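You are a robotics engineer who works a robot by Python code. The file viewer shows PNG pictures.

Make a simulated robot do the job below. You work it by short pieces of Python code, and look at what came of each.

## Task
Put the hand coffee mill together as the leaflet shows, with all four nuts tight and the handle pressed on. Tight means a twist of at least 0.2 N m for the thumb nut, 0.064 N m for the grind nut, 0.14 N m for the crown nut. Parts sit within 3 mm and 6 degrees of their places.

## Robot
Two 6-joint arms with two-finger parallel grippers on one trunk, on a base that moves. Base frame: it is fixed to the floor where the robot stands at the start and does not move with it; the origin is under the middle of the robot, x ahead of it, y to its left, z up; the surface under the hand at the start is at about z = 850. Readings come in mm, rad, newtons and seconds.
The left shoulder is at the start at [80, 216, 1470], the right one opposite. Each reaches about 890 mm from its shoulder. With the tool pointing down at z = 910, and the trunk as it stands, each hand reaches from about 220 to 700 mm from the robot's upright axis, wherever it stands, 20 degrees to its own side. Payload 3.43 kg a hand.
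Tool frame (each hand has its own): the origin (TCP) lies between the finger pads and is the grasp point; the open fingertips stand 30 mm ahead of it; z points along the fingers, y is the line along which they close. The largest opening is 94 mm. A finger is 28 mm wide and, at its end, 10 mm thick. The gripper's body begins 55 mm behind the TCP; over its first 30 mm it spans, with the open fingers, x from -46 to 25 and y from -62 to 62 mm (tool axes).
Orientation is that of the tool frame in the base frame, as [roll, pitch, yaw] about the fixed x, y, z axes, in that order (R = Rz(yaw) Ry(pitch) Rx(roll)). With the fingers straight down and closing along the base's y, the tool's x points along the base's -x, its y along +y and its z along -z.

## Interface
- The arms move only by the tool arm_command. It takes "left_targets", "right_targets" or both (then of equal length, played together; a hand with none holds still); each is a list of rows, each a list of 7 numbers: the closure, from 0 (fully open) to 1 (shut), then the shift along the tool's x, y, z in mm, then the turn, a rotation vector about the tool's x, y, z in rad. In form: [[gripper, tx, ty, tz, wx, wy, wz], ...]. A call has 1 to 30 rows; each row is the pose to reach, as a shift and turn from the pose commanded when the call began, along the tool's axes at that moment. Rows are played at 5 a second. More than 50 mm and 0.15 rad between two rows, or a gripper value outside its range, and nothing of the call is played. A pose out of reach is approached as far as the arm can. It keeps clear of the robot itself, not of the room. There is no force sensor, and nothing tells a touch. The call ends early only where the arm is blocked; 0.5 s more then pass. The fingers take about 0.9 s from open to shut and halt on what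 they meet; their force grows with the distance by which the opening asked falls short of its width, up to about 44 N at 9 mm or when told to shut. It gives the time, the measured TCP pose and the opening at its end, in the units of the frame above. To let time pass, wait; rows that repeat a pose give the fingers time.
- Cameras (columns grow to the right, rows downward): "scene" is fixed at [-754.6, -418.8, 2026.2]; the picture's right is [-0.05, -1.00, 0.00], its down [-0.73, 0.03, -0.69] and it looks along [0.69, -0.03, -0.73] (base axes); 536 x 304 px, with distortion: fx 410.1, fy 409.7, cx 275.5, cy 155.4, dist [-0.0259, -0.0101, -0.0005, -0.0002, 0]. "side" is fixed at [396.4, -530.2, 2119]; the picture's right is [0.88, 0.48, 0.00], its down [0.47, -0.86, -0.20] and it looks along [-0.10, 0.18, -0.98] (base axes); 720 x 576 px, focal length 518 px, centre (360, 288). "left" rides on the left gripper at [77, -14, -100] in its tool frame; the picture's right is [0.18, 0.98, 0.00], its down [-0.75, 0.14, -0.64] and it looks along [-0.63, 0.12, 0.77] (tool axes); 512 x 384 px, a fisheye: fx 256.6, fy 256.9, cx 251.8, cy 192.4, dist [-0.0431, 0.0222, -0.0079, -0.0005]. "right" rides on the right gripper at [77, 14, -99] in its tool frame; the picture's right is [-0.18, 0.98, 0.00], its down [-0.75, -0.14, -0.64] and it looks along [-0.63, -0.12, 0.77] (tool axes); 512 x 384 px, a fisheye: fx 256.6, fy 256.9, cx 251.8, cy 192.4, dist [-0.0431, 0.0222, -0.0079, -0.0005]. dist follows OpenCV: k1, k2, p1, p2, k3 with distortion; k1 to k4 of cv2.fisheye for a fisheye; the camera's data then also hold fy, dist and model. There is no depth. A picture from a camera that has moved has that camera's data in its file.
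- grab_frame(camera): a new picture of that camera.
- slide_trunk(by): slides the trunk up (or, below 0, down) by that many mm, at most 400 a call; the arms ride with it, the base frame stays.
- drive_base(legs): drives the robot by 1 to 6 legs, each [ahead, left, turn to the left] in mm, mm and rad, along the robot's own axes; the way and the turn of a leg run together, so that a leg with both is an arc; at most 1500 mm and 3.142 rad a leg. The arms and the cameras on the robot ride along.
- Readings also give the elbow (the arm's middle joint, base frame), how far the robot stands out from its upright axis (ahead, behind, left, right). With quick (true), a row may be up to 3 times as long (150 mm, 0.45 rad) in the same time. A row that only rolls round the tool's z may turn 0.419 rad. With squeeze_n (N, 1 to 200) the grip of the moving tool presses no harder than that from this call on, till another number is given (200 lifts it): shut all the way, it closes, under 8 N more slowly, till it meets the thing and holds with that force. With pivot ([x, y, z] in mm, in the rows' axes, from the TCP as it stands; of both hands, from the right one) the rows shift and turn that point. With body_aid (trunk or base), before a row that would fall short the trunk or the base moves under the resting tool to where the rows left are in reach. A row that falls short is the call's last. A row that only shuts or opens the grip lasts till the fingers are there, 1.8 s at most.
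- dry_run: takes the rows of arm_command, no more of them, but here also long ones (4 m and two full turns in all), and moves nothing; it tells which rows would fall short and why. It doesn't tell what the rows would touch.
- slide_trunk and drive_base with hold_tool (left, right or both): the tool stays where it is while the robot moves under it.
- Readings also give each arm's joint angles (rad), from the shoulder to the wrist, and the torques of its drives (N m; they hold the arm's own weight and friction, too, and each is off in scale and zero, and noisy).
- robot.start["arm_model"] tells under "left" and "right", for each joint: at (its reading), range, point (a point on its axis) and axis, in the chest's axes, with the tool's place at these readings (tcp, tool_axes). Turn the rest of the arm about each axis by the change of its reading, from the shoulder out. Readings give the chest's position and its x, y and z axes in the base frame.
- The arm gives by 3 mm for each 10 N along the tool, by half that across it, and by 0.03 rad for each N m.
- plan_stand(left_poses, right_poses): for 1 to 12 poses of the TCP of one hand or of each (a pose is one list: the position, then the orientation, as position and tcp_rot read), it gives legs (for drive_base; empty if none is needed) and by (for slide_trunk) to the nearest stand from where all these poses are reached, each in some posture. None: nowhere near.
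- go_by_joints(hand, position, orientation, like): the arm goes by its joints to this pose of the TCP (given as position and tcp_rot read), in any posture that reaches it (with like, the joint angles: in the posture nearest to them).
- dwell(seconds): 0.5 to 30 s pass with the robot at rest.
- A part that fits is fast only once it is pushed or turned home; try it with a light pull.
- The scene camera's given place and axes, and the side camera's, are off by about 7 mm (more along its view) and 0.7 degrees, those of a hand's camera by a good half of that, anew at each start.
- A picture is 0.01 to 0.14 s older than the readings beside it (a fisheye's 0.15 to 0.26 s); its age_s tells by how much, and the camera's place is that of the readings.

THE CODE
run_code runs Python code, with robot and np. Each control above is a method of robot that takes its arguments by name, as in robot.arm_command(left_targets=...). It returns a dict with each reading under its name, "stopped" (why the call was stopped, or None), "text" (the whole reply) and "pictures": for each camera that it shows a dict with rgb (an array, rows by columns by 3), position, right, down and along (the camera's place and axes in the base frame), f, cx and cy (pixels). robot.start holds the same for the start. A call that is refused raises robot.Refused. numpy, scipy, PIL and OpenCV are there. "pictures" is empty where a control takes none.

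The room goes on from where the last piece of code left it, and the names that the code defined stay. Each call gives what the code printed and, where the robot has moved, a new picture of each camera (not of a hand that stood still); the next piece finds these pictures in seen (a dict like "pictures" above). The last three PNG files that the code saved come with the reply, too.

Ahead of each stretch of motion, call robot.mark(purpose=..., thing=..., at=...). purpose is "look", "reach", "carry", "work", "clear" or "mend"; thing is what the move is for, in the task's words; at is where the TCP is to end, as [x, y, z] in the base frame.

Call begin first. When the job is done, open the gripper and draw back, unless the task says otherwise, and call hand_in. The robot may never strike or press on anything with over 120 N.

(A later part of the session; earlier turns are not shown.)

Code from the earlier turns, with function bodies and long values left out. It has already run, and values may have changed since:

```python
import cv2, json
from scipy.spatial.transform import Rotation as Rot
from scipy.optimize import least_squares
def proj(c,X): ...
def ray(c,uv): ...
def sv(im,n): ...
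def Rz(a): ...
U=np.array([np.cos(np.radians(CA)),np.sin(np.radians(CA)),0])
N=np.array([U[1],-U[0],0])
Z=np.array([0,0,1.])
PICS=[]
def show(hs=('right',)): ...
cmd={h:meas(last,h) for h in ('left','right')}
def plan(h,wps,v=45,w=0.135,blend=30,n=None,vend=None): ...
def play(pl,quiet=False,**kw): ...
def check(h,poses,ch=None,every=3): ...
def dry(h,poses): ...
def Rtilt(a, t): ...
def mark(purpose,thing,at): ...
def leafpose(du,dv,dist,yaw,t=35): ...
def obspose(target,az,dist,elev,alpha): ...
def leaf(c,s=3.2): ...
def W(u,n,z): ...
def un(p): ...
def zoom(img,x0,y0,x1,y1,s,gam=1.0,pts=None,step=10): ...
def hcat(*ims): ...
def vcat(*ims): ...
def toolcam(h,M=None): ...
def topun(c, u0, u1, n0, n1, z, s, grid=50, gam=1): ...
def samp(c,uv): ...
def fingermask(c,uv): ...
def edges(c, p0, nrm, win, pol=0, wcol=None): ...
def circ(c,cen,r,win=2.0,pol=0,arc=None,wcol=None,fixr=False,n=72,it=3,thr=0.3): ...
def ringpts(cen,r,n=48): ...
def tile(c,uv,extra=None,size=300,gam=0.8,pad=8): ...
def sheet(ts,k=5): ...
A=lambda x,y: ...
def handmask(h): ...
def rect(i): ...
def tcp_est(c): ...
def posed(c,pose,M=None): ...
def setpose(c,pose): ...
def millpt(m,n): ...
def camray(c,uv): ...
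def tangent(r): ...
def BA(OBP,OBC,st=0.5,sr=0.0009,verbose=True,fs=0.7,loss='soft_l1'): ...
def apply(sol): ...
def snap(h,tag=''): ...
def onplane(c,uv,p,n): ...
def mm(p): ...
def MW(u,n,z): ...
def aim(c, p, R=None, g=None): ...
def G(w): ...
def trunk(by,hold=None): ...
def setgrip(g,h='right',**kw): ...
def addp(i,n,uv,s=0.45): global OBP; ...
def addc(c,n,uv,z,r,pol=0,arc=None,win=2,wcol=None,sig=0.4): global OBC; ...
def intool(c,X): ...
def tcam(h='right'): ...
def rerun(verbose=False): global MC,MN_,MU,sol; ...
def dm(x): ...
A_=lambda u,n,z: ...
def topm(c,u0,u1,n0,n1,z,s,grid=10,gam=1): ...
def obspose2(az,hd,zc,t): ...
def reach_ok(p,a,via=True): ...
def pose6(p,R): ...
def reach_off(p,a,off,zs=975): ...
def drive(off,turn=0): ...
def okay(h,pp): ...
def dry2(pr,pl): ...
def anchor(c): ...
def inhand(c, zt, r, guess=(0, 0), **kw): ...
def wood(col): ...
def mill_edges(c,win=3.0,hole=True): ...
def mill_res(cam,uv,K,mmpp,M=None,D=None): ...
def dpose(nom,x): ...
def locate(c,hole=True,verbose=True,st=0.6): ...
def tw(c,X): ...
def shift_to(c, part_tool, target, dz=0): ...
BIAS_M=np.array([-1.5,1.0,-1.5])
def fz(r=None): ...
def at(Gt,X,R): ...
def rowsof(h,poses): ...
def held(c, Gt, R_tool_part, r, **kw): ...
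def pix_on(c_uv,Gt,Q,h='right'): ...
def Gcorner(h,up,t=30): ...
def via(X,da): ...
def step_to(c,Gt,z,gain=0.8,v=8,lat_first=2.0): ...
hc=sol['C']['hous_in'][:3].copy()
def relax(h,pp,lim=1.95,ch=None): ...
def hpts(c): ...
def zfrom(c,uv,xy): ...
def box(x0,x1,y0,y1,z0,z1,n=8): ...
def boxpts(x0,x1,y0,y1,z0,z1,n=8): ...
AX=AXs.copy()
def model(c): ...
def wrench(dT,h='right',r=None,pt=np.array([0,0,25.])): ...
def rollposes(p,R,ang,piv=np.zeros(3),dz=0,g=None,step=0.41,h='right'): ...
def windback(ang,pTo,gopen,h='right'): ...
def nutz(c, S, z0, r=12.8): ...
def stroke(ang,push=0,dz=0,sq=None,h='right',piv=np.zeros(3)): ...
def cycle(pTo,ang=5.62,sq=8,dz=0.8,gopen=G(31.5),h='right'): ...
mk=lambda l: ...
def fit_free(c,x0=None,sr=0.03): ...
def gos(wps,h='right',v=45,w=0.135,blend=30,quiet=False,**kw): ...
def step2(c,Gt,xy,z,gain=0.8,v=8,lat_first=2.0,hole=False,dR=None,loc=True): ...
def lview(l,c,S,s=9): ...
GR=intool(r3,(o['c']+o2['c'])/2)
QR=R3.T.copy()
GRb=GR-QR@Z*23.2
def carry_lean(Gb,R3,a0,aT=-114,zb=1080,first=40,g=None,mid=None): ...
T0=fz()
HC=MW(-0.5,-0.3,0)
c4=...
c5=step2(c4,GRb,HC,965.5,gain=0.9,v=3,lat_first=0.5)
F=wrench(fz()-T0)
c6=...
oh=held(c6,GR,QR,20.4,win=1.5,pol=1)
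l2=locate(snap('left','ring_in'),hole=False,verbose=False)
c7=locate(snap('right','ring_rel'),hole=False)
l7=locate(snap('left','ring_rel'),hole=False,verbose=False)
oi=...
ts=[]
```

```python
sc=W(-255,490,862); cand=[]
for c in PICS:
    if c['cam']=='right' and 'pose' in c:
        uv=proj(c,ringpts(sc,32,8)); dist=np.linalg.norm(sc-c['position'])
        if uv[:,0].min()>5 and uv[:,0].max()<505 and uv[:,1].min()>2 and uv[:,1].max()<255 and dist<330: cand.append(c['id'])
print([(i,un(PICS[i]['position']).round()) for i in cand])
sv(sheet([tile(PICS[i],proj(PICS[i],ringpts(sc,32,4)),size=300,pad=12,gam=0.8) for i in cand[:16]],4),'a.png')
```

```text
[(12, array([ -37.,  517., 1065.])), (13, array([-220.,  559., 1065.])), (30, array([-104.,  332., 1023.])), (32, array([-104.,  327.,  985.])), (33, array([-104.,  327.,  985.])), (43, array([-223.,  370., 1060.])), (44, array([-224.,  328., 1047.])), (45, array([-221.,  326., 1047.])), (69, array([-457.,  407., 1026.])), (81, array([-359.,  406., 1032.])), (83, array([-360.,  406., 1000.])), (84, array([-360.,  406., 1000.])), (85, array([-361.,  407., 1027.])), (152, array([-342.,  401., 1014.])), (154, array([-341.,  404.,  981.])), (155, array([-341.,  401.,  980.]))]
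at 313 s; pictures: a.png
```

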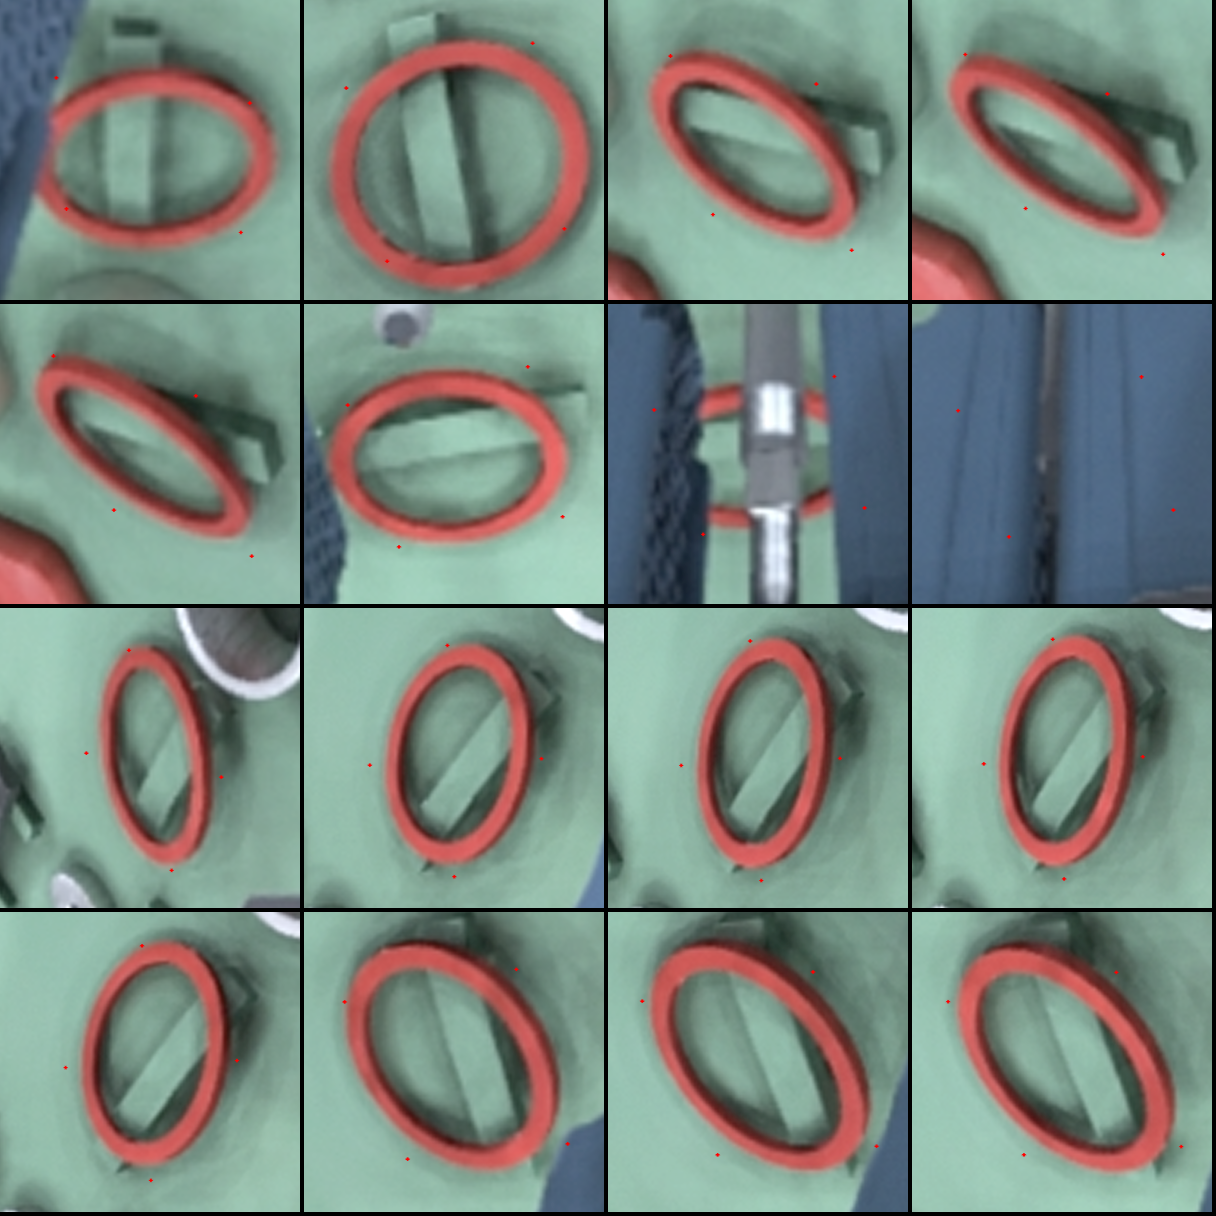

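```python
def ringmask(c,uv,cen,nrm,Ro,Ri,th):
    d=ray(c,uv); best=np.full(len(uv),-9.)
    for s in np.linspace(-0.5,0.5,7):
        t=((cen+nrm*s*th-c['position'])@nrm)/(d@nrm); X=c['position']+d*t[:,None]-cen-nrm*s*th
        r=np.linalg.norm(X,axis=1); best=np.maximum(best,np.minimum(Ro-r,r-Ri))
    px=np.linalg.norm(cen-c['position'])/c['f']
    return 1/(1+np.exp(-best/(0.45*px)))
def reddata(c,cen,pad=36):
    uv=proj(c,ringpts(cen,pad,16)); x0,y0=np.floor(uv.min(0)).astype(int)-3; x1,y1=np.ceil(uv.max(0)).astype(int)+3
    x0=max(x0,0); y0=max(y0,0)
    I=c['rgb'][y0:y1,x0:x1].astype(float); s=(I[...,0]-I[...,1])/(I[...,0]+I[...,1]+1)
    m=np.clip((s+0.12)/(0.55+0.12),0,1)
    yy,xx=np.mgrid[y0:y0+I.shape[0],x0:x0+I.shape[1]]; return np.stack([xx.ravel(),yy.ravel()],1).astype(float),m.ravel()
ids=[13,30,32,43,81,83,152,154]; DAT=[reddata(PICS[i],sc) for i in ids]
def nrmof(x): n_=Z+U*x[3]+N*x[4]; return n_/np.linalg.norm(n_)
def fres(x):
    out=[]
    for k,(i,(uv,m)) in enumerate(zip(ids,DAT)):
        dp=x[8+3*k:11+3*k]
        out.append(ringmask(PICS[i],uv,W(*x[:3])+dp,nrmof(x),x[5],x[6],x[7])-m); out.append(dp/0.8*0.6)
    return np.concatenate(out)
s_=least_squares(fres,np.r_[-255,489,863,0,0.28,29.5,24.5,3,np.zeros(3*len(ids))],loss='soft_l1',f_scale=0.3,x_scale=np.r_[1,1,1,.03,.03,1,1,1,np.ones(3*len(ids))])
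x=s_.x; print(x[:8].round(3),np.degrees(np.arccos(nrmof(x)[2]))); print(x[8:].reshape(-1,3).round(1))
SC=W(*x[:3]); SN=nrmof(x); SRo,SRi,STh=x[5:8]
def ring3(cen,nrm,r,n=36):
    a=np.cross(nrm,N); a/=np.linalg.norm(a); b=np.cross(nrm,a); th=np.linspace(0,2*np.pi,n,endpoint=False); return cen+r*(np.cos(th)[:,None]*a+np.sin(th)[:,None]*b)
sv(sheet([tile(PICS[i],proj(PICS[i],ring3(SC+SN*STh/2+x[8+3*k:11+3*k],SN,SRo)),[proj(PICS[i],ring3(SC+SN*STh/2+x[8+3*k:11+3*k],SN,SRi))],size=300,pad=12) for k,i in enumerate(ids)],4),'a.png')
sv(hcat(topun(PICS[13],-310,-200,440,540,862,5,grid=20),topun(PICS[152],-310,-200,440,540,862,5,grid=20)),'b.png')
```

```text
[-257.8   490.71  861.24   -0.      0.24   29.89   24.46    2.87] 13.509579957010397
[[-0.  -0.1  0.7]
 [-0.1 -0.  -0.2]
 [-0.2  0.3  0. ]
 [-0.2  0.1 -0. ]
 [ 0.5  0.1 -0.7]
 [ 0.1 -0.1 -0.3]
 [ 0.6 -0.9  0.1]
 [-0.2  0.2  0.5]]
at 313 s; pictures: a.png, b.png
```

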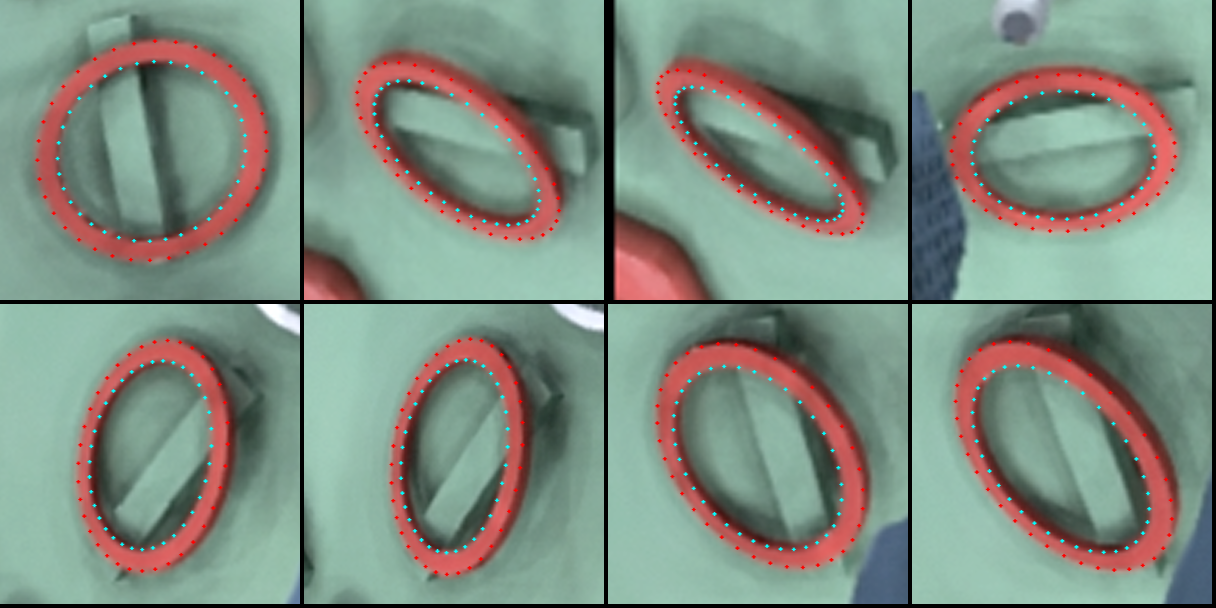

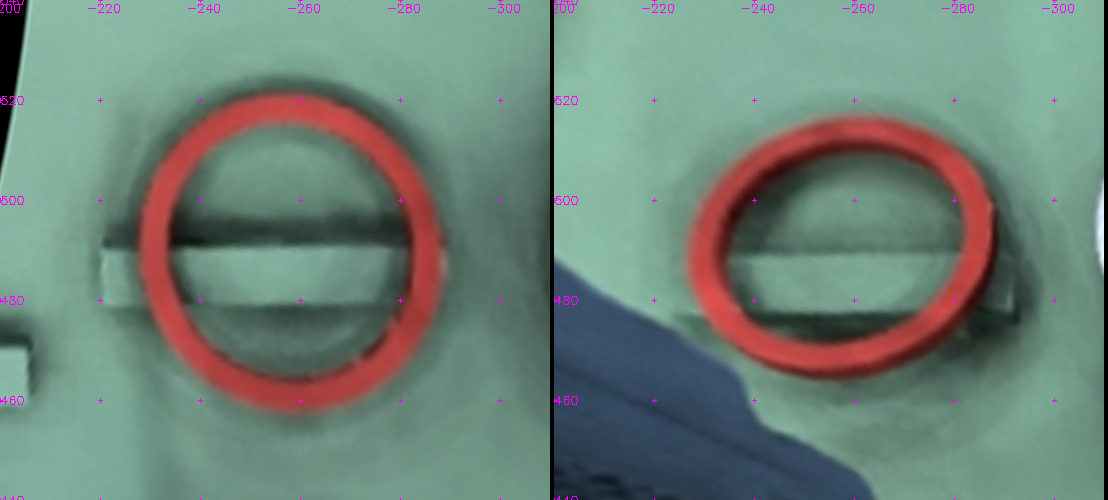

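```python
Rs_=Rot.align_vectors([SN],[Z])[0].as_matrix(); aS=158
RSe=Rs_@Rtilt(aS,-30); Gs_=Gcorner(3.0,4.0); pSe=at(Gs_,SC,RSe); pHov=pSe+Z*34
print(Gs_,un(pSe)); 
for y in (-43.5,-30,30,43.5): print(y,un(pSe+RSe@[-14,y,30]).round(1),un(pSe+RSe@[14,y,30]).round(1))
p0,R0=cmd['right']; d=Rz(-114)@[1,0,0]
wps=[(p0+d*26+Z*36,R0,G(58)),(p0+d*120+Z*42,Rtilt(-120,-28),G(64)),(W(180,580,1005),Rtilt(-150,-24),G(70)),(W(-100,560,965),Rtilt(-185,-20),G(72)),(pHov+W(35,15,14),RSe),(pHov,RSe)]
pr=plan('right',wps,v=44,w=0.135,blend=16); pr,env=relax('right',pr); pr.append(pr[-1]); print(len(pr),env); check('right',pr,every=5)
if okay('right',pr):
    mark('reach','seal ring',pSe)
    play({'right':pr})
    e1=snap('right','seal_hover'); l1=locate(snap('left','ring_done'),hole=False)
    def fitseal(c,cen,nrm,fixz=True):
        uv,m=reddata(c,cen,34)
        f=lambda x: np.r_[ringmask(c,uv,cen+x[:3],nrm,SRo,SRi,STh)-m,x[2]/0.8*0.6]
        x=least_squares(f,np.zeros(3),loss='soft_l1',f_scale=0.3).x; return cen+x
    S1=fitseal(e1,SC,SN); print(un(S1),intool(e1,S1))
    sv(hcat(tile(e1,proj(e1,ring3(S1+SN*STh/2,SN,SRo)),size=450,pad=25),zoom(l1['rgb'],195,70,275,130,7,0.6,[proj(l1,ringpts(HC+Z*978.4,23.9,24))])),'a.png')
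```

```text
[-9.4   0.   28.04] [-260.35  492.32  890.66]
-43.5 [-219.8  469.   862.4] [-209.4  493.6  870.9]
-30 [-232.   474.6  861. ] [-221.6  499.2  869.5]
30 [-286.2  499.6  855. ] [-275.8  524.2  863.5]
43.5 [-298.4  505.3  853.6] [-288.   529.8  862.1]
21 [0. 0. 0. 0. 0. 0. 0. 0. 0. 0. 0. 0. 0. 0. 0. 0. 0. 0. 0. 0.]
0 [ 688.  -21. 1030.] q [-0.19  0.43  1.42  0.49 -1.65  2.  ] e 0.0 elb [ 333.  -91. 1156.] wr [ 647. -114. 1208.]
5 [ 589. -206. 1029.] q [ 0.21  0.22  1.74  0.45 -1.8   2.01] e 0.0 elb [ 253. -130. 1126.] wr [ 526. -271. 1213.]
10 [ 450. -365.  991.] q [ 0.68  0.1   1.8   0.38 -1.76  1.98] e 0.0 elb [ 192. -137. 1114.] wr [ 375. -390. 1181.]
15 [ 276. -490.  959.] q [ 1.16  0.16  1.63  0.34 -1.7   1.93] e 0.0 elb [ 162. -170. 1119.] wr [ 207. -484. 1152.]
20 [ 142. -539.  925.] q [ 1.46  0.3   1.34  0.33 -1.65  1.85] e 0.0 elb [ 127. -218. 1135.] wr [  76. -533. 1119.]
right t 317.9 p [ 140.3 -538.5  921.8] err [-1.3   0.12 -2.86] rot err [-0.16 -0.14  0.21] w 71.6 q [ 1.47  0.3   0.    1.33  0.33 -1.65  1.84] chest z 1470.9 stop None
188 left dp [ 0.23 -0.51  0.37] dr [0.02 0.02 0.  ] n [37 16 17 47  0] med [0.03, 0.07, 0.25, 0.02, None] mad 0.25
[-257.2   490.17  861.97] [-18.23   1.    57.63]
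at 318 s; pictures: scene, right, side, a.png
```

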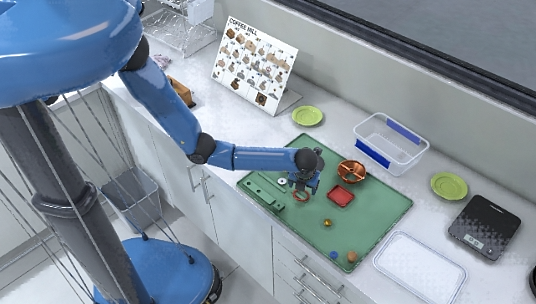

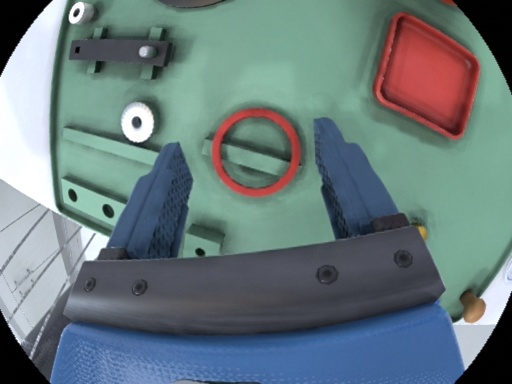

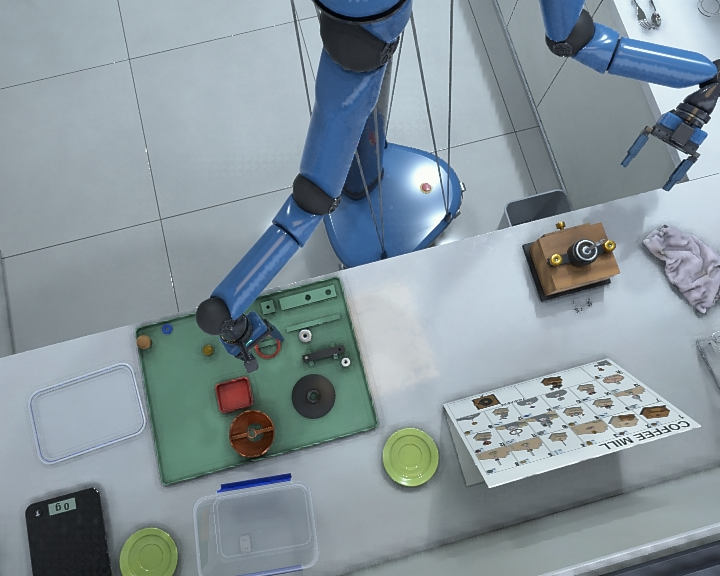

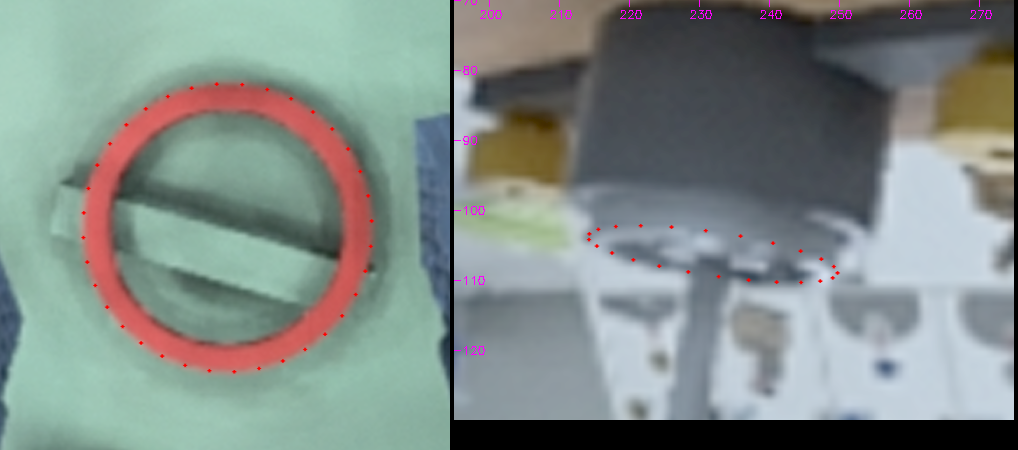

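```python
tgt=at(Gs_,S1,e1['pose'][1]); a_=aim(e1,tgt+Z*6.5,None,G(68))
gos([a_],v=14,blend=5); T0=fz()
e2_=snap('right','seal_near'); S2=fitseal(e2_,SC,SN); print(un(S2),intool(e2_,S2),Gs_, un(at(Gs_,S2,e2_['pose'][1])-e2_['pose'][0]))
sv(tile(e2_,proj(e2_,ring3(S2+SN*STh/2,SN,SRo)),size=500,pad=25),'a.png')
```

```text
right t 319.0 p [ 140.7 -537.8  898.7] err [-2.39 -0.81 -1.63] rot err [-0.04 -0.13  0.25] w 68.2 q [ 1.47  0.3   0.    1.26  0.33 -1.58  1.82] chest z 1470.9 stop None
[-257.86  489.96  861.4 ] [-11.78   0.83  35.2 ] [-9.4   0.   28.04] [-0.08 -0.02 -7.59]
at 319 s; pictures: scene, right, side, a.png
```

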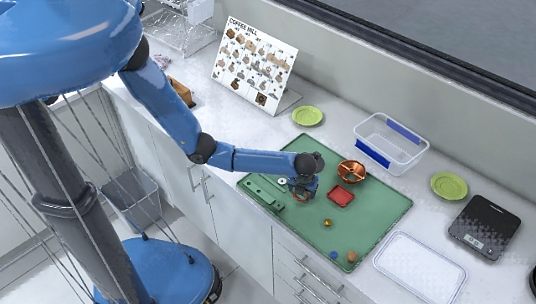

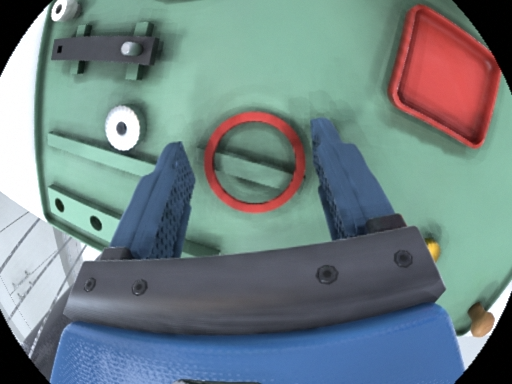

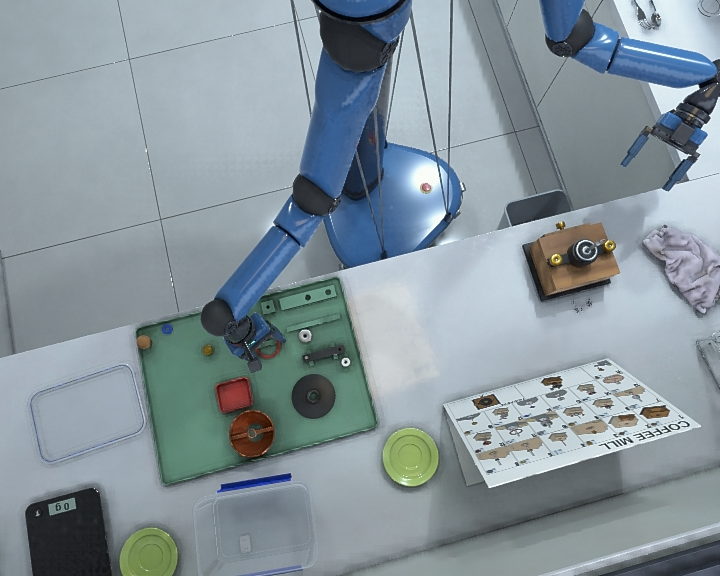

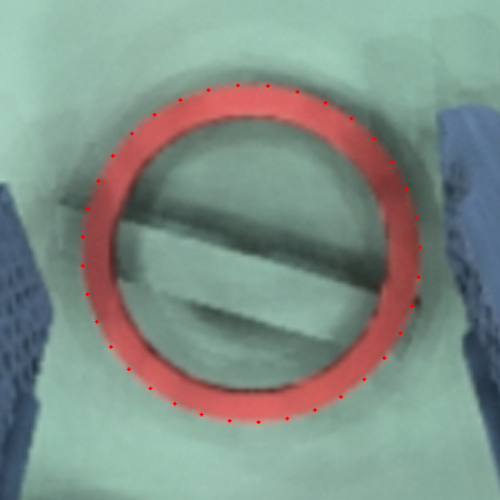

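```python
gos([(cmd['right'][0]-Z*7.8,None,G(66))],v=5,blend=0)
e3=snap('right','seal_down'); S3=fitseal(e3,SC,SN); print(un(S3),intool(e3,S3),Gs_, un(at(Gs_,S3,e3['pose'][1])-e3['pose'][0]),wrench(fz()-T0))
sv(tile(e3,proj(e3,ring3(S3+SN*STh/2,SN,SRo)),size=500,pad=25),'a.png')
```

```text
right t 320.3 p [ 140.9 -536.1  890.9] err [-2.19  0.89 -1.63] rot err [-0.04 -0.13  0.25] w 66.4 q [ 1.46  0.3   0.    1.23  0.33 -1.56  1.81] chest z 1470.9 stop None
[-258.14  489.98  862.02] [-9.68  1.06 27.08] [-9.4   0.   28.04] [-1.27 -0.02  0.71] [ 0.   0.3 -0.5]
at 320 s; pictures: scene, right, side, a.png
```

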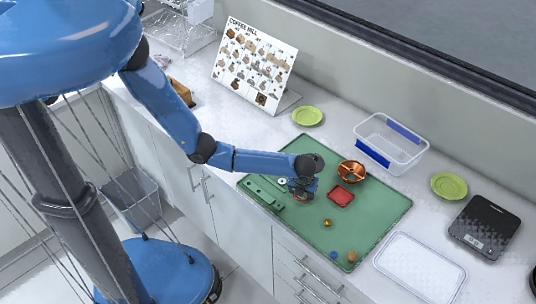

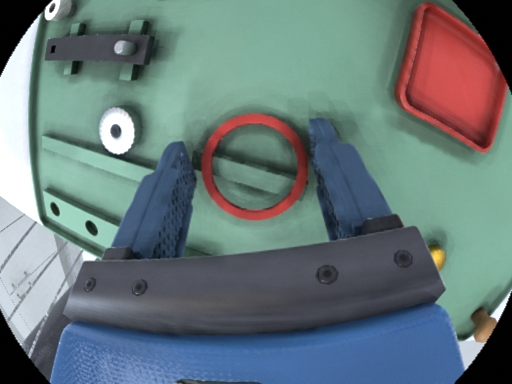

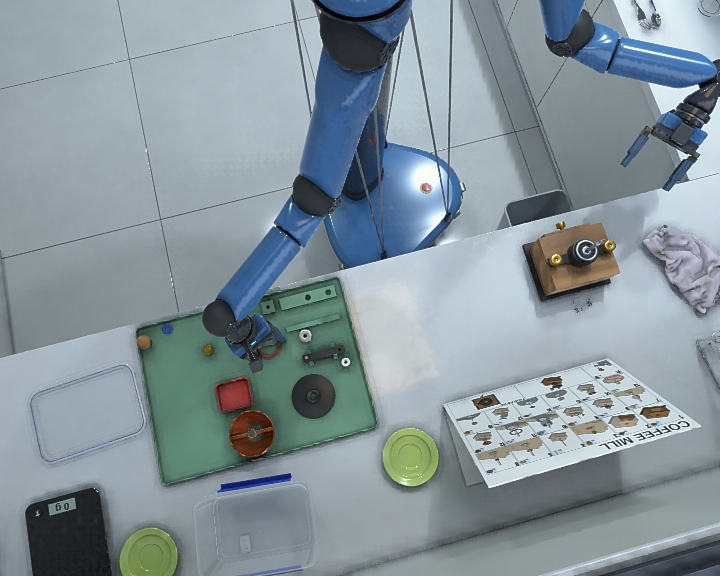

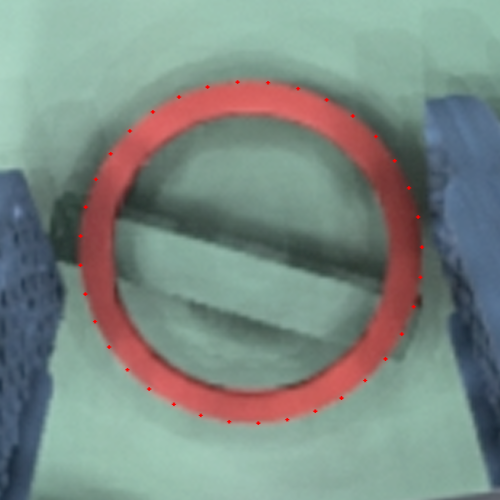

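```python
setgrip(1.0,squeeze_n=10)
e4=snap('right','seal_grip')
def fitseal5(c,cen,nrm):
    uv,m=reddata(c,cen,34); a=np.cross(nrm,N); a/=np.linalg.norm(a); b=np.cross(nrm,a)
    nn=lambda x:(nrm+a*x[3]+b*x[4])/np.linalg.norm(nrm+a*x[3]+b*x[4])
    f=lambda x: np.r_[ringmask(c,uv,cen+x[:3],nn(x),SRo,SRi,STh)-m,x[3:]/0.3]
    x=least_squares(f,np.zeros(5),loss='soft_l1',f_scale=0.3,x_scale=[1,1,1,.03,.03]).x; return cen+x[:3],nn(x)
S4,N4=fitseal5(e4,S3,SN); print(intool(e4,S4),N4@e4['pose'][1],SN@e4['pose'][1])
S3b,N3=fitseal5(e3,S3,SN); print(intool(e3,S3b),N3@e3['pose'][1])
sv(tile(e4,proj(e4,ring3(S4+N4*STh/2,N4,SRo)),size=500,pad=25),'a.png')
```

```text
right t 321.9 p [ 141.1 -536.4  891.2] err [-1.99  0.59 -1.33] rot err [-0.04 -0.13  0.25] w 59.6 q [ 1.46  0.3   0.    1.23  0.33 -1.56  1.81] chest z 1470.9 stop None
[-11.04  -0.02  26.96] [ 0.41 -0.03 -0.91] [ 0.5   0.   -0.87]
[-9.13  1.88 27.62] [ 0.61  0.16 -0.77]
at 322 s; pictures: scene, right, side, a.png
```

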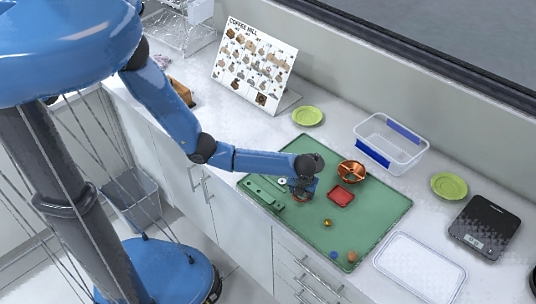

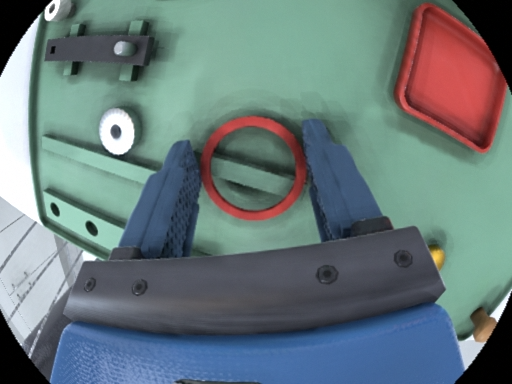

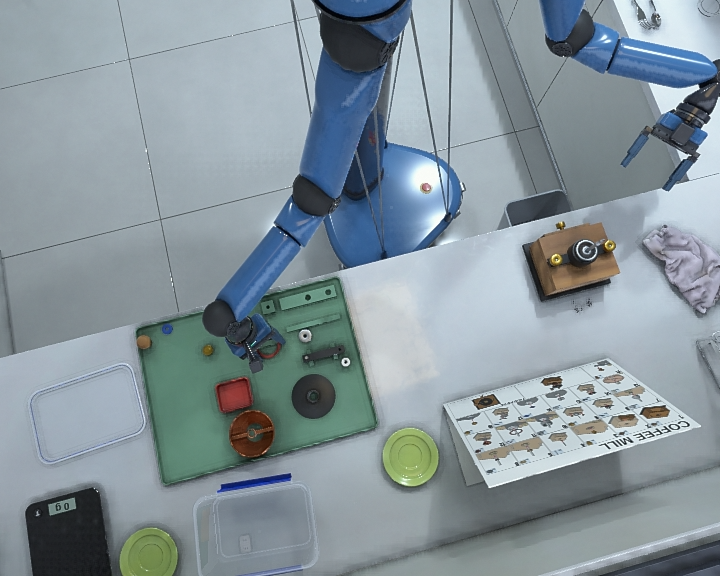

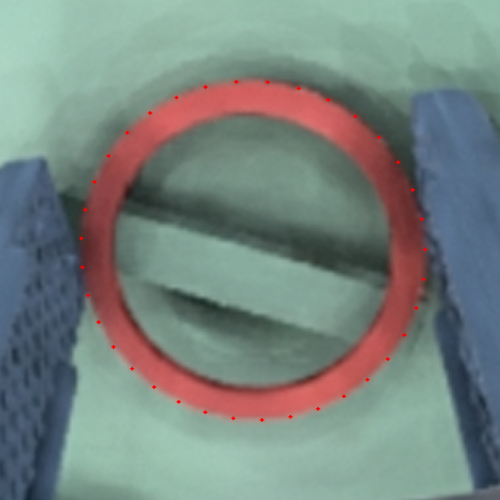

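```python
mark('carry','seal ring',AX+Z*1003)
gos([(cmd['right'][0]+Z*28,)],v=14,blend=0)
e5=snap('right','seal_up'); S5=fitseal(e5,tw(e5,intool(e4,S4)),e5['pose'][1]@(SN@e4['pose'][1])); print(intool(e5,S5))
sv(hcat(zoom(e4['rgb'],180,100,330,235,4,0.8),zoom(e5['rgb'],180,100,330,235,4,0.8)),'a.png')
```

```text
right t 322.8 p [ 142.6 -537.5  919.8] err [-0.49 -0.51 -0.73] rot err [-0.14 -0.09  0.21] w 59.6 q [ 1.46  0.29  0.    1.33  0.33 -1.64  1.84] chest z 1470.9 stop None
[-11.72  -0.09  28.76]
at 323 s; pictures: scene, right, side, a.png
```

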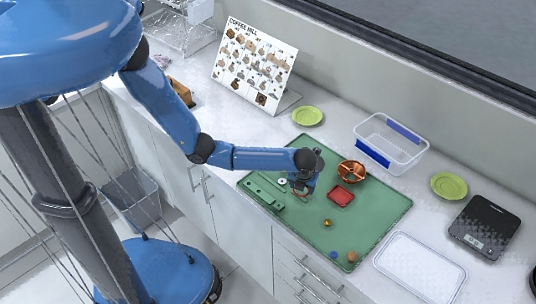

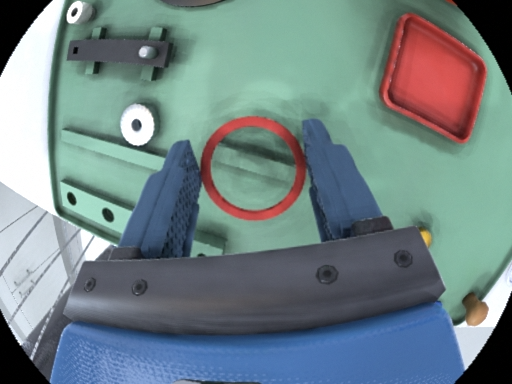

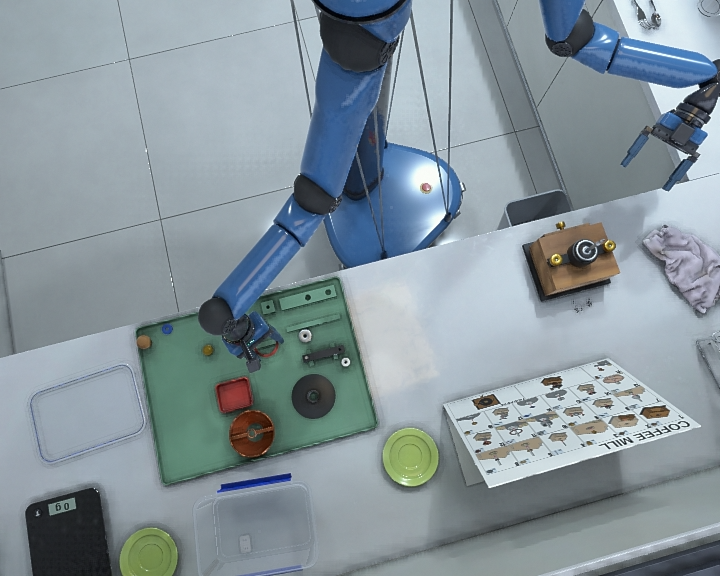

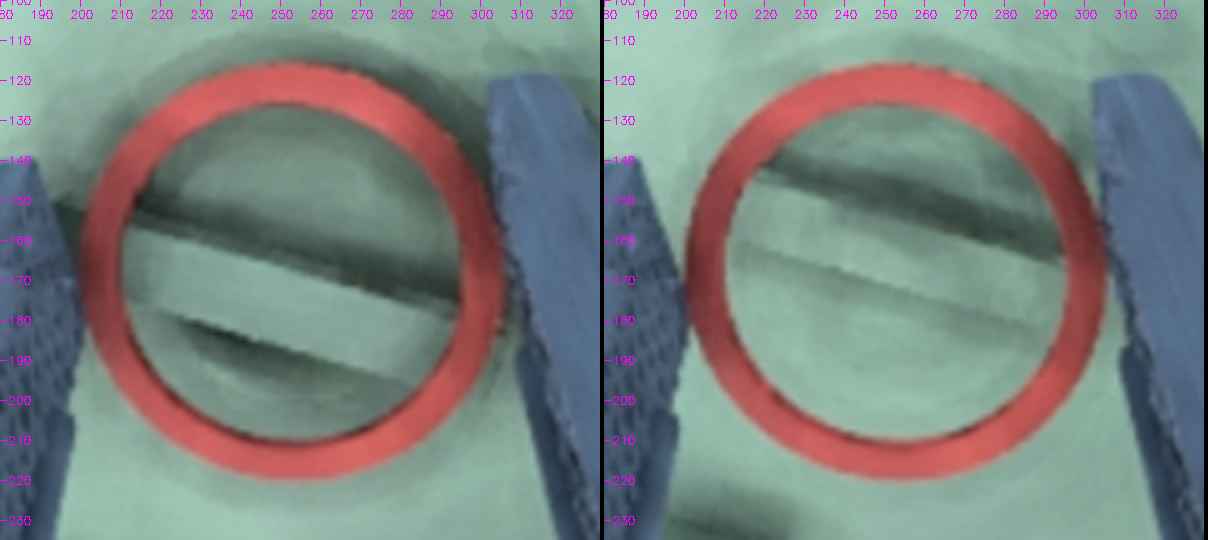

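```python
GSl=np.array([-11.1,0,27.4]); RM=Rtilt(-114,-30)
pOver=at(GSl,AX+Z*1082,RM)-BIAS_M
p0=cmd['right'][0]
wps=[(p0+W(40,20,25),Rtilt(-198,-22)),(W(-100,565,975),Rtilt(-185,-24)),(W(180,585,1020),Rtilt(-150,-28)),(MW(-170,80,1075),Rtilt(-122,-30)),(pOver+MW(-66,34,0)-MW(0,0,0),RM),(pOver,RM)]
pp=plan('right',wps,v=40,w=0.12,blend=20); pp,env=relax('right',pp); print(len(pp),env)
for p,R,g in pp[-6:]: print(mm(p+R@GSl).round())
if okay('right',pp):
    play({'right':pp+[pp[-1]]})
    c1=locate(snap('right','seal_over'),hole=False); l1=locate(snap('left','seal_over'),hole=False); print(mm(tw(c1,GSl)))
    sv(hcat(zoom(c1['rgb'],180,100,330,235,4,0.8),tile(l1,proj(l1,ringpts(tw(c1,GSl),29.9,24)),size=600,pad=12,gam=0.6)),'a.png')
```

```text
22 [0. 0. 0. 0. 0. 0. 0. 0. 0. 0. 0. 0. 0. 0. 0. 0. 0. 0. 0. 0. 0. 0.]
[-153.   73. 1051.]
[-118.   58. 1064.]
[ -84.   44. 1077.]
[ -48.   27. 1083.]
[ -15.   10. 1083.]
[   0.    2. 1084.]
right t 327.7 p [ 696.9   -0.7 1109.2] err [-1.13  2.18 -3.58] rot err [ 0.09 -0.01 -0.32] w 59.6 q [-0.23  0.51  0.    1.55  0.5  -1.81  2.14] chest z 1470.9 stop None
193 right dp [-0.3  -0.07  0.46] dr [-0.01  0.02  0.  ] n [37 41 19 27  0] med [-0.14, -0.13, 0.34, 0.71, None] mad 0.25
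194 left dp [ 0.5  -0.1   0.15] dr [-0.  0.  0.] n [36 16 14 47  0] med [0.0, -0.07, -0.0, 0.01, None] mad 0.21
[   1.      0.65 1080.81]
at 328 s; pictures: scene, right, side, a.png
```

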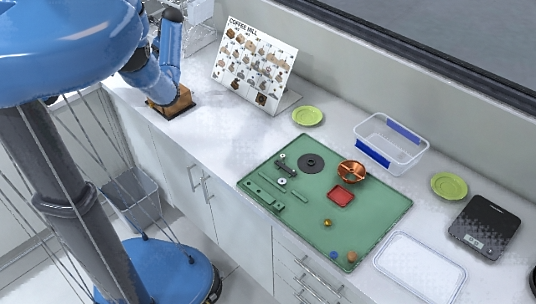

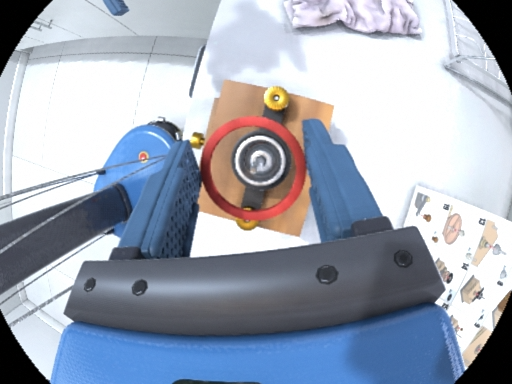

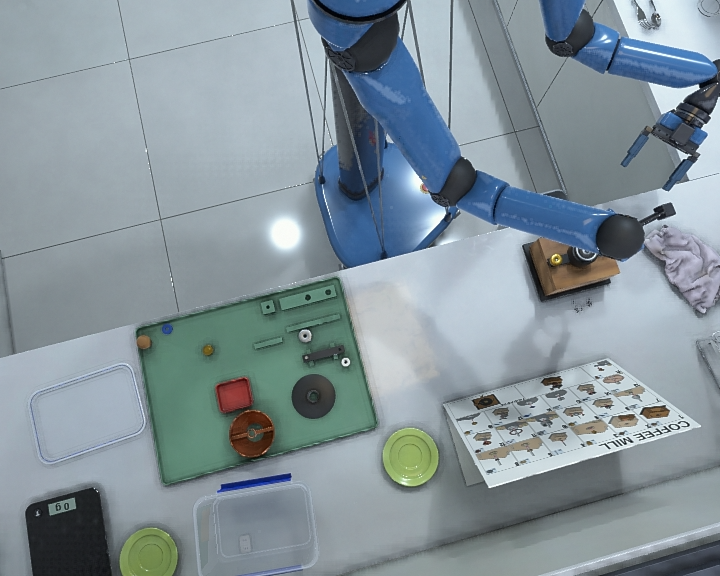

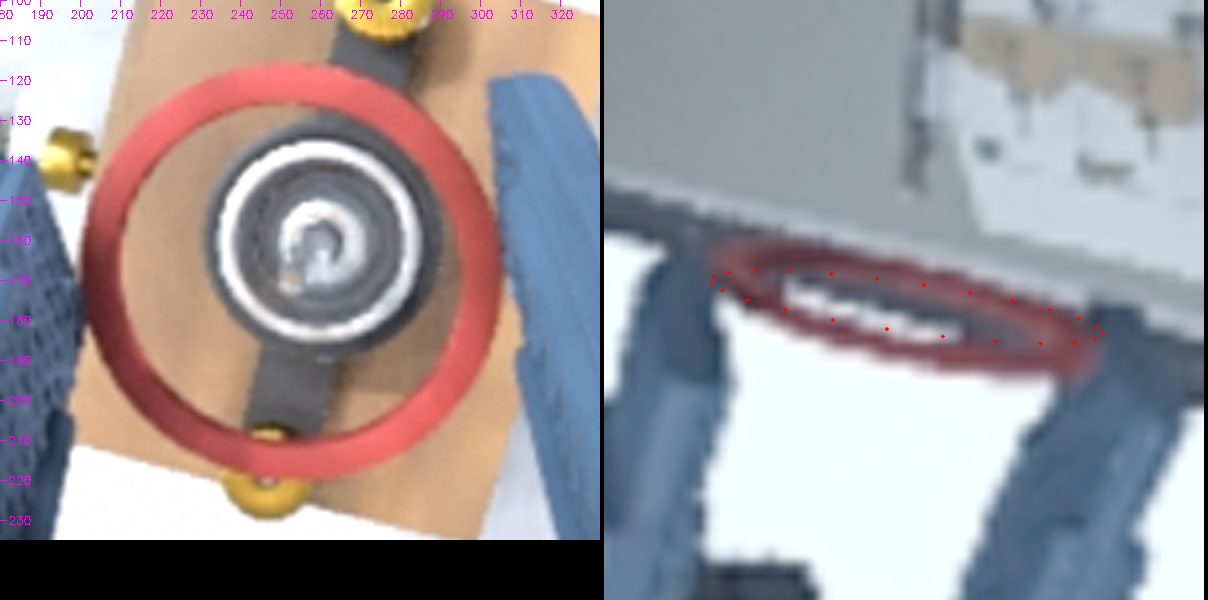

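```python
def reddata2(c,cen,lo,hi,pad=34,zp=8):
    uv=proj(c,np.vstack([ringpts(cen+Z*zp,pad,16),ringpts(cen-Z*zp,pad,16)])); x0,y0=np.floor(uv.min(0)).astype(int); x1,y1=np.ceil(uv.max(0)).astype(int)
    I=c['rgb'][y0:y1,x0:x1].astype(float); s=(I[...,0]-I[...,1])/(I[...,0]+I[...,1]+1)
    m=np.clip((s-lo)/(hi-lo),0,1); yy,xx=np.mgrid[y0:y0+I.shape[0],x0:x0+I.shape[1]]; return np.stack([xx.ravel(),yy.ravel()],1).astype(float),m.ravel(),I.shape[:2]
X0=tw(c1,GSl); uvl,ml,shp=reddata2(l1,X0,-0.03,0.25)
xt=c1['pose'][1][:,0]*[1,1,0]; xt/=np.linalg.norm(xt); yt=np.cross(Z,xt)
for init in (0,-0.1,0.3):
    nn=lambda x:(Z+xt*x[3]+yt*x[4])/np.linalg.norm(Z+xt*x[3]+yt*x[4])
    f=lambda x: np.r_[ringmask(l1,uvl,X0+x[:3],nn(x),SRo,SRi,STh)-ml,x[:3]/1.0]
    s_=least_squares(f,[0,0,0,init,0],x_scale=[1,1,1,.03,.03]); print(s_.cost.round(2),s_.x[:3].round(2),np.degrees(np.arctan(s_.x[3:])).round(1))
    if init==-0.1: xs=s_.x
sv(hcat(tile(l1,proj(l1,ring3(X0+xs[:3],nn(xs),27.2)),size=600,pad=12,gam=0.6),cv2.resize((np.dstack([ml.reshape(shp)]*3)*255).astype(np.uint8),None,fx=8,fy=8)),'a.png')
print(intool(c1,X0+xs[:3]),nn(xs)@c1['pose'][1])
```

```text
18.01 [-0.17 -0.01  0.52] [-5.3  3.2]
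18.01 [-0.17 -0.01  0.52] [-5.3  3.2]
16.07 [-0.22  0.15  1.52] [15.6 11.7]
[-10.91  -0.16  26.91] [ 0.42 -0.06 -0.91]
at 328 s; pictures: a.png
```

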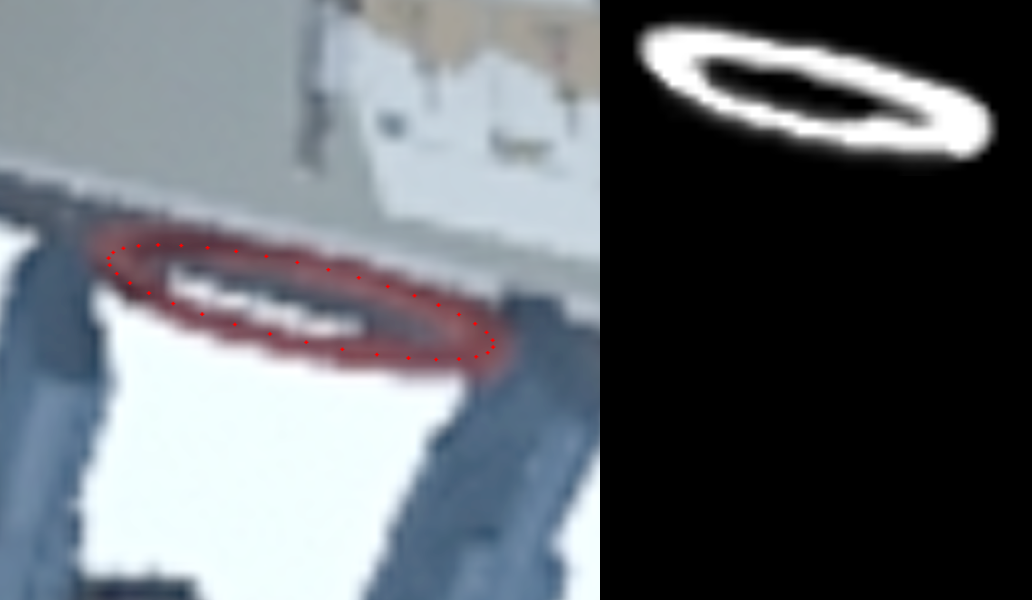

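```python
GSl=np.array([-11.0,-0.05,27.1]); NS=np.array([0.42,-0.05,-0.906]); NS/=np.linalg.norm(NS)
NSt=np.array([0.447,-0.045,-0.893]); NSt/=np.linalg.norm(NSt)
Rc=c1['cmd'][1]; dRw=Rot.align_vectors([Z],[c1['pose'][1]@NSt])[0].as_matrix(); Rn=dRw@Rc
RC=MW(-0.75,-0.9,0)    # ring burr centre as last measured
oo=circ(c7,RC+Z*978.4,24,1.2,pol=-1); oi=circ(c7,RC+Z*978.4,20.4,1.2,pol=1); print(mm(oo['c']),oo['r'],mm(oi['c']),oi['r'])
RC=(oo['c']+oi['c'])/2*[1,1,0]
X=tw(c1,GSl); Xc=c1['cmd'][0]+Rc@GSl; Xn=Xc-(X-RC)*[1,1,0]*0.7
T0=fz()
gos([(at(GSl,Xn-Z*25,Rn),Rn),(at(GSl,Xn-Z*(X[2]-988),Rn),Rn)],v=28,blend=6)
c2=locate(snap('right','seal_low'),hole=False); l2=locate(snap('left','seal_low'),hole=False,verbose=False)
X=tw(c2,GSl); print(mm(X),mm(RC),c2['pose'][1]@NS,intool(c2,AX+Z*(1063+X[2]-975.3)))
sv(hcat(zoom(c2['rgb'],180,100,330,235,4,0.8,[proj(c2,ring3(X,c2['pose'][1]@NS,SRi)),proj(c2,ringpts(RC+Z*978.4,24,36))]),tile(l2,proj(l2,ring3(X,c2['pose'][1]@NS,27.2)),size=600,pad=12,gam=0.6)),'a.png')
```

```text
[ -0.55  -0.8  978.4 ] 24.149038948311308 [ -0.49  -0.85 978.4 ] 20.583660767805384
right t 329.7 p [ 697.    -2.2 1018.3] err [-1.5  -0.43 -1.51] rot err [ 0.14 -0.05  0.18] w 59.6 q [-0.24  0.48  0.    1.32  0.45 -1.64  2.04] chest z 1470.9 stop None
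195 right dp [ 0.22 -0.24  0.11] dr [-0.01  0.01  0.02] n [36 17 16 15  0] med [-0.05, -0.31, 0.11, 0.47, None] mad 0.17
[ -1.99   0.54 989.24] [-0.52 -0.83  0.  ] [-0.02 -0.03  1.  ] [ 30.17  -3.51 -50.29]
at 330 s; pictures: scene, right, side, a.png
```

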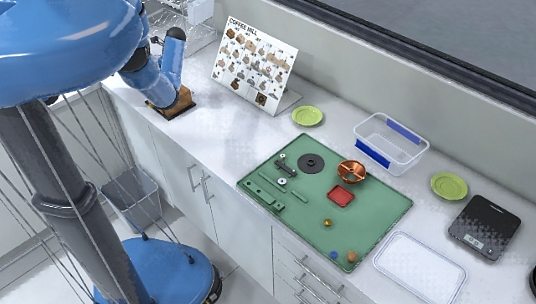

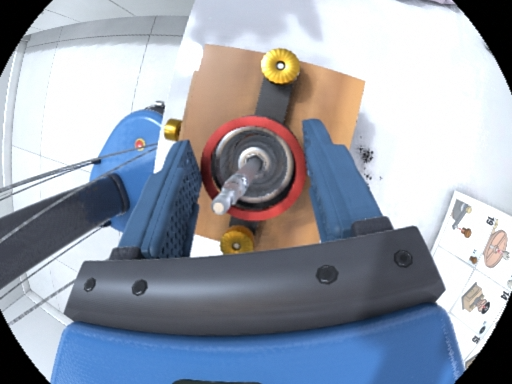

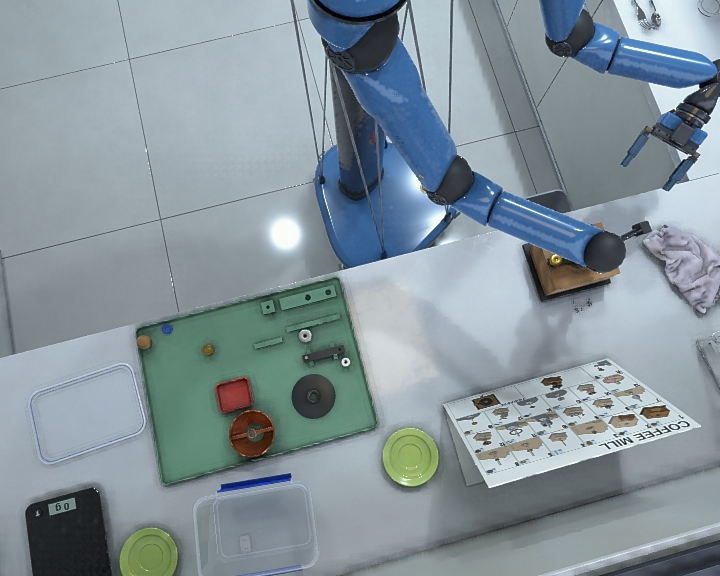

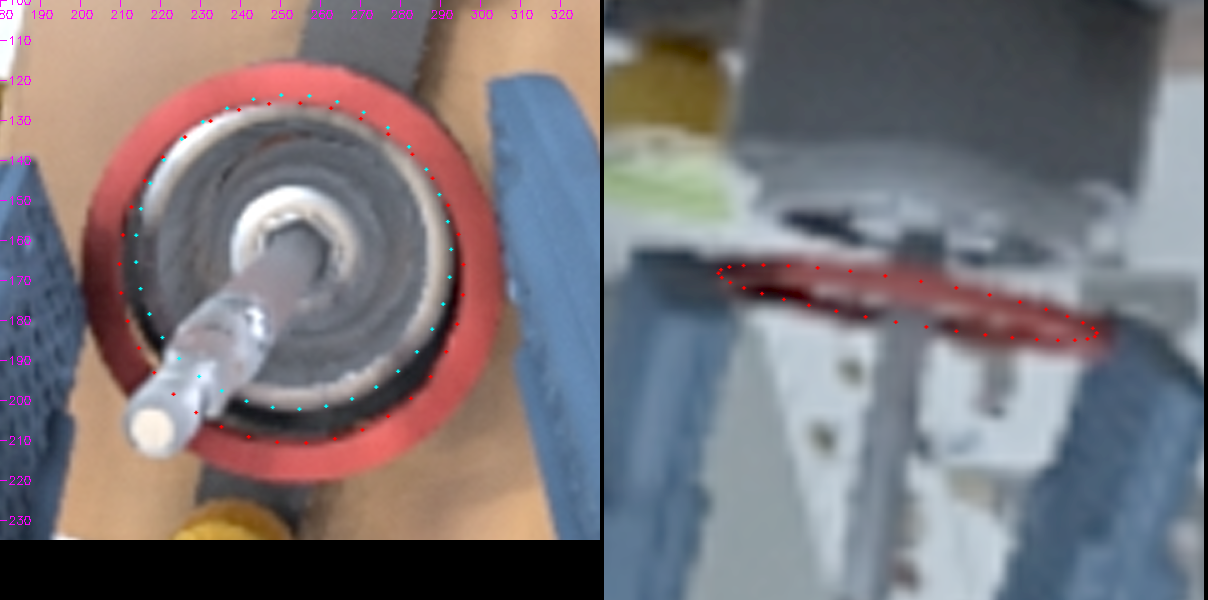

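```python
T0=fz()
c3=step2(c2,GSl,RC,982.7,gain=0.8,v=4,lat_first=1)
X=tw(c3,GSl)
sv(zoom(c3['rgb'],190,105,320,230,6,0.8,[proj(c3,ring3(X,c3['pose'][1]@NS,SRi)),proj(c3,ringpts(RC+Z*978.4,24,36))]),'a.png')
```

```text
off [ 0.58 -0.35] z 982.89 F [-0.3 -0.4  0.3] raw z 981.8 cmd z 984.1
at 331 s; pictures: scene, right, side, a.png
```

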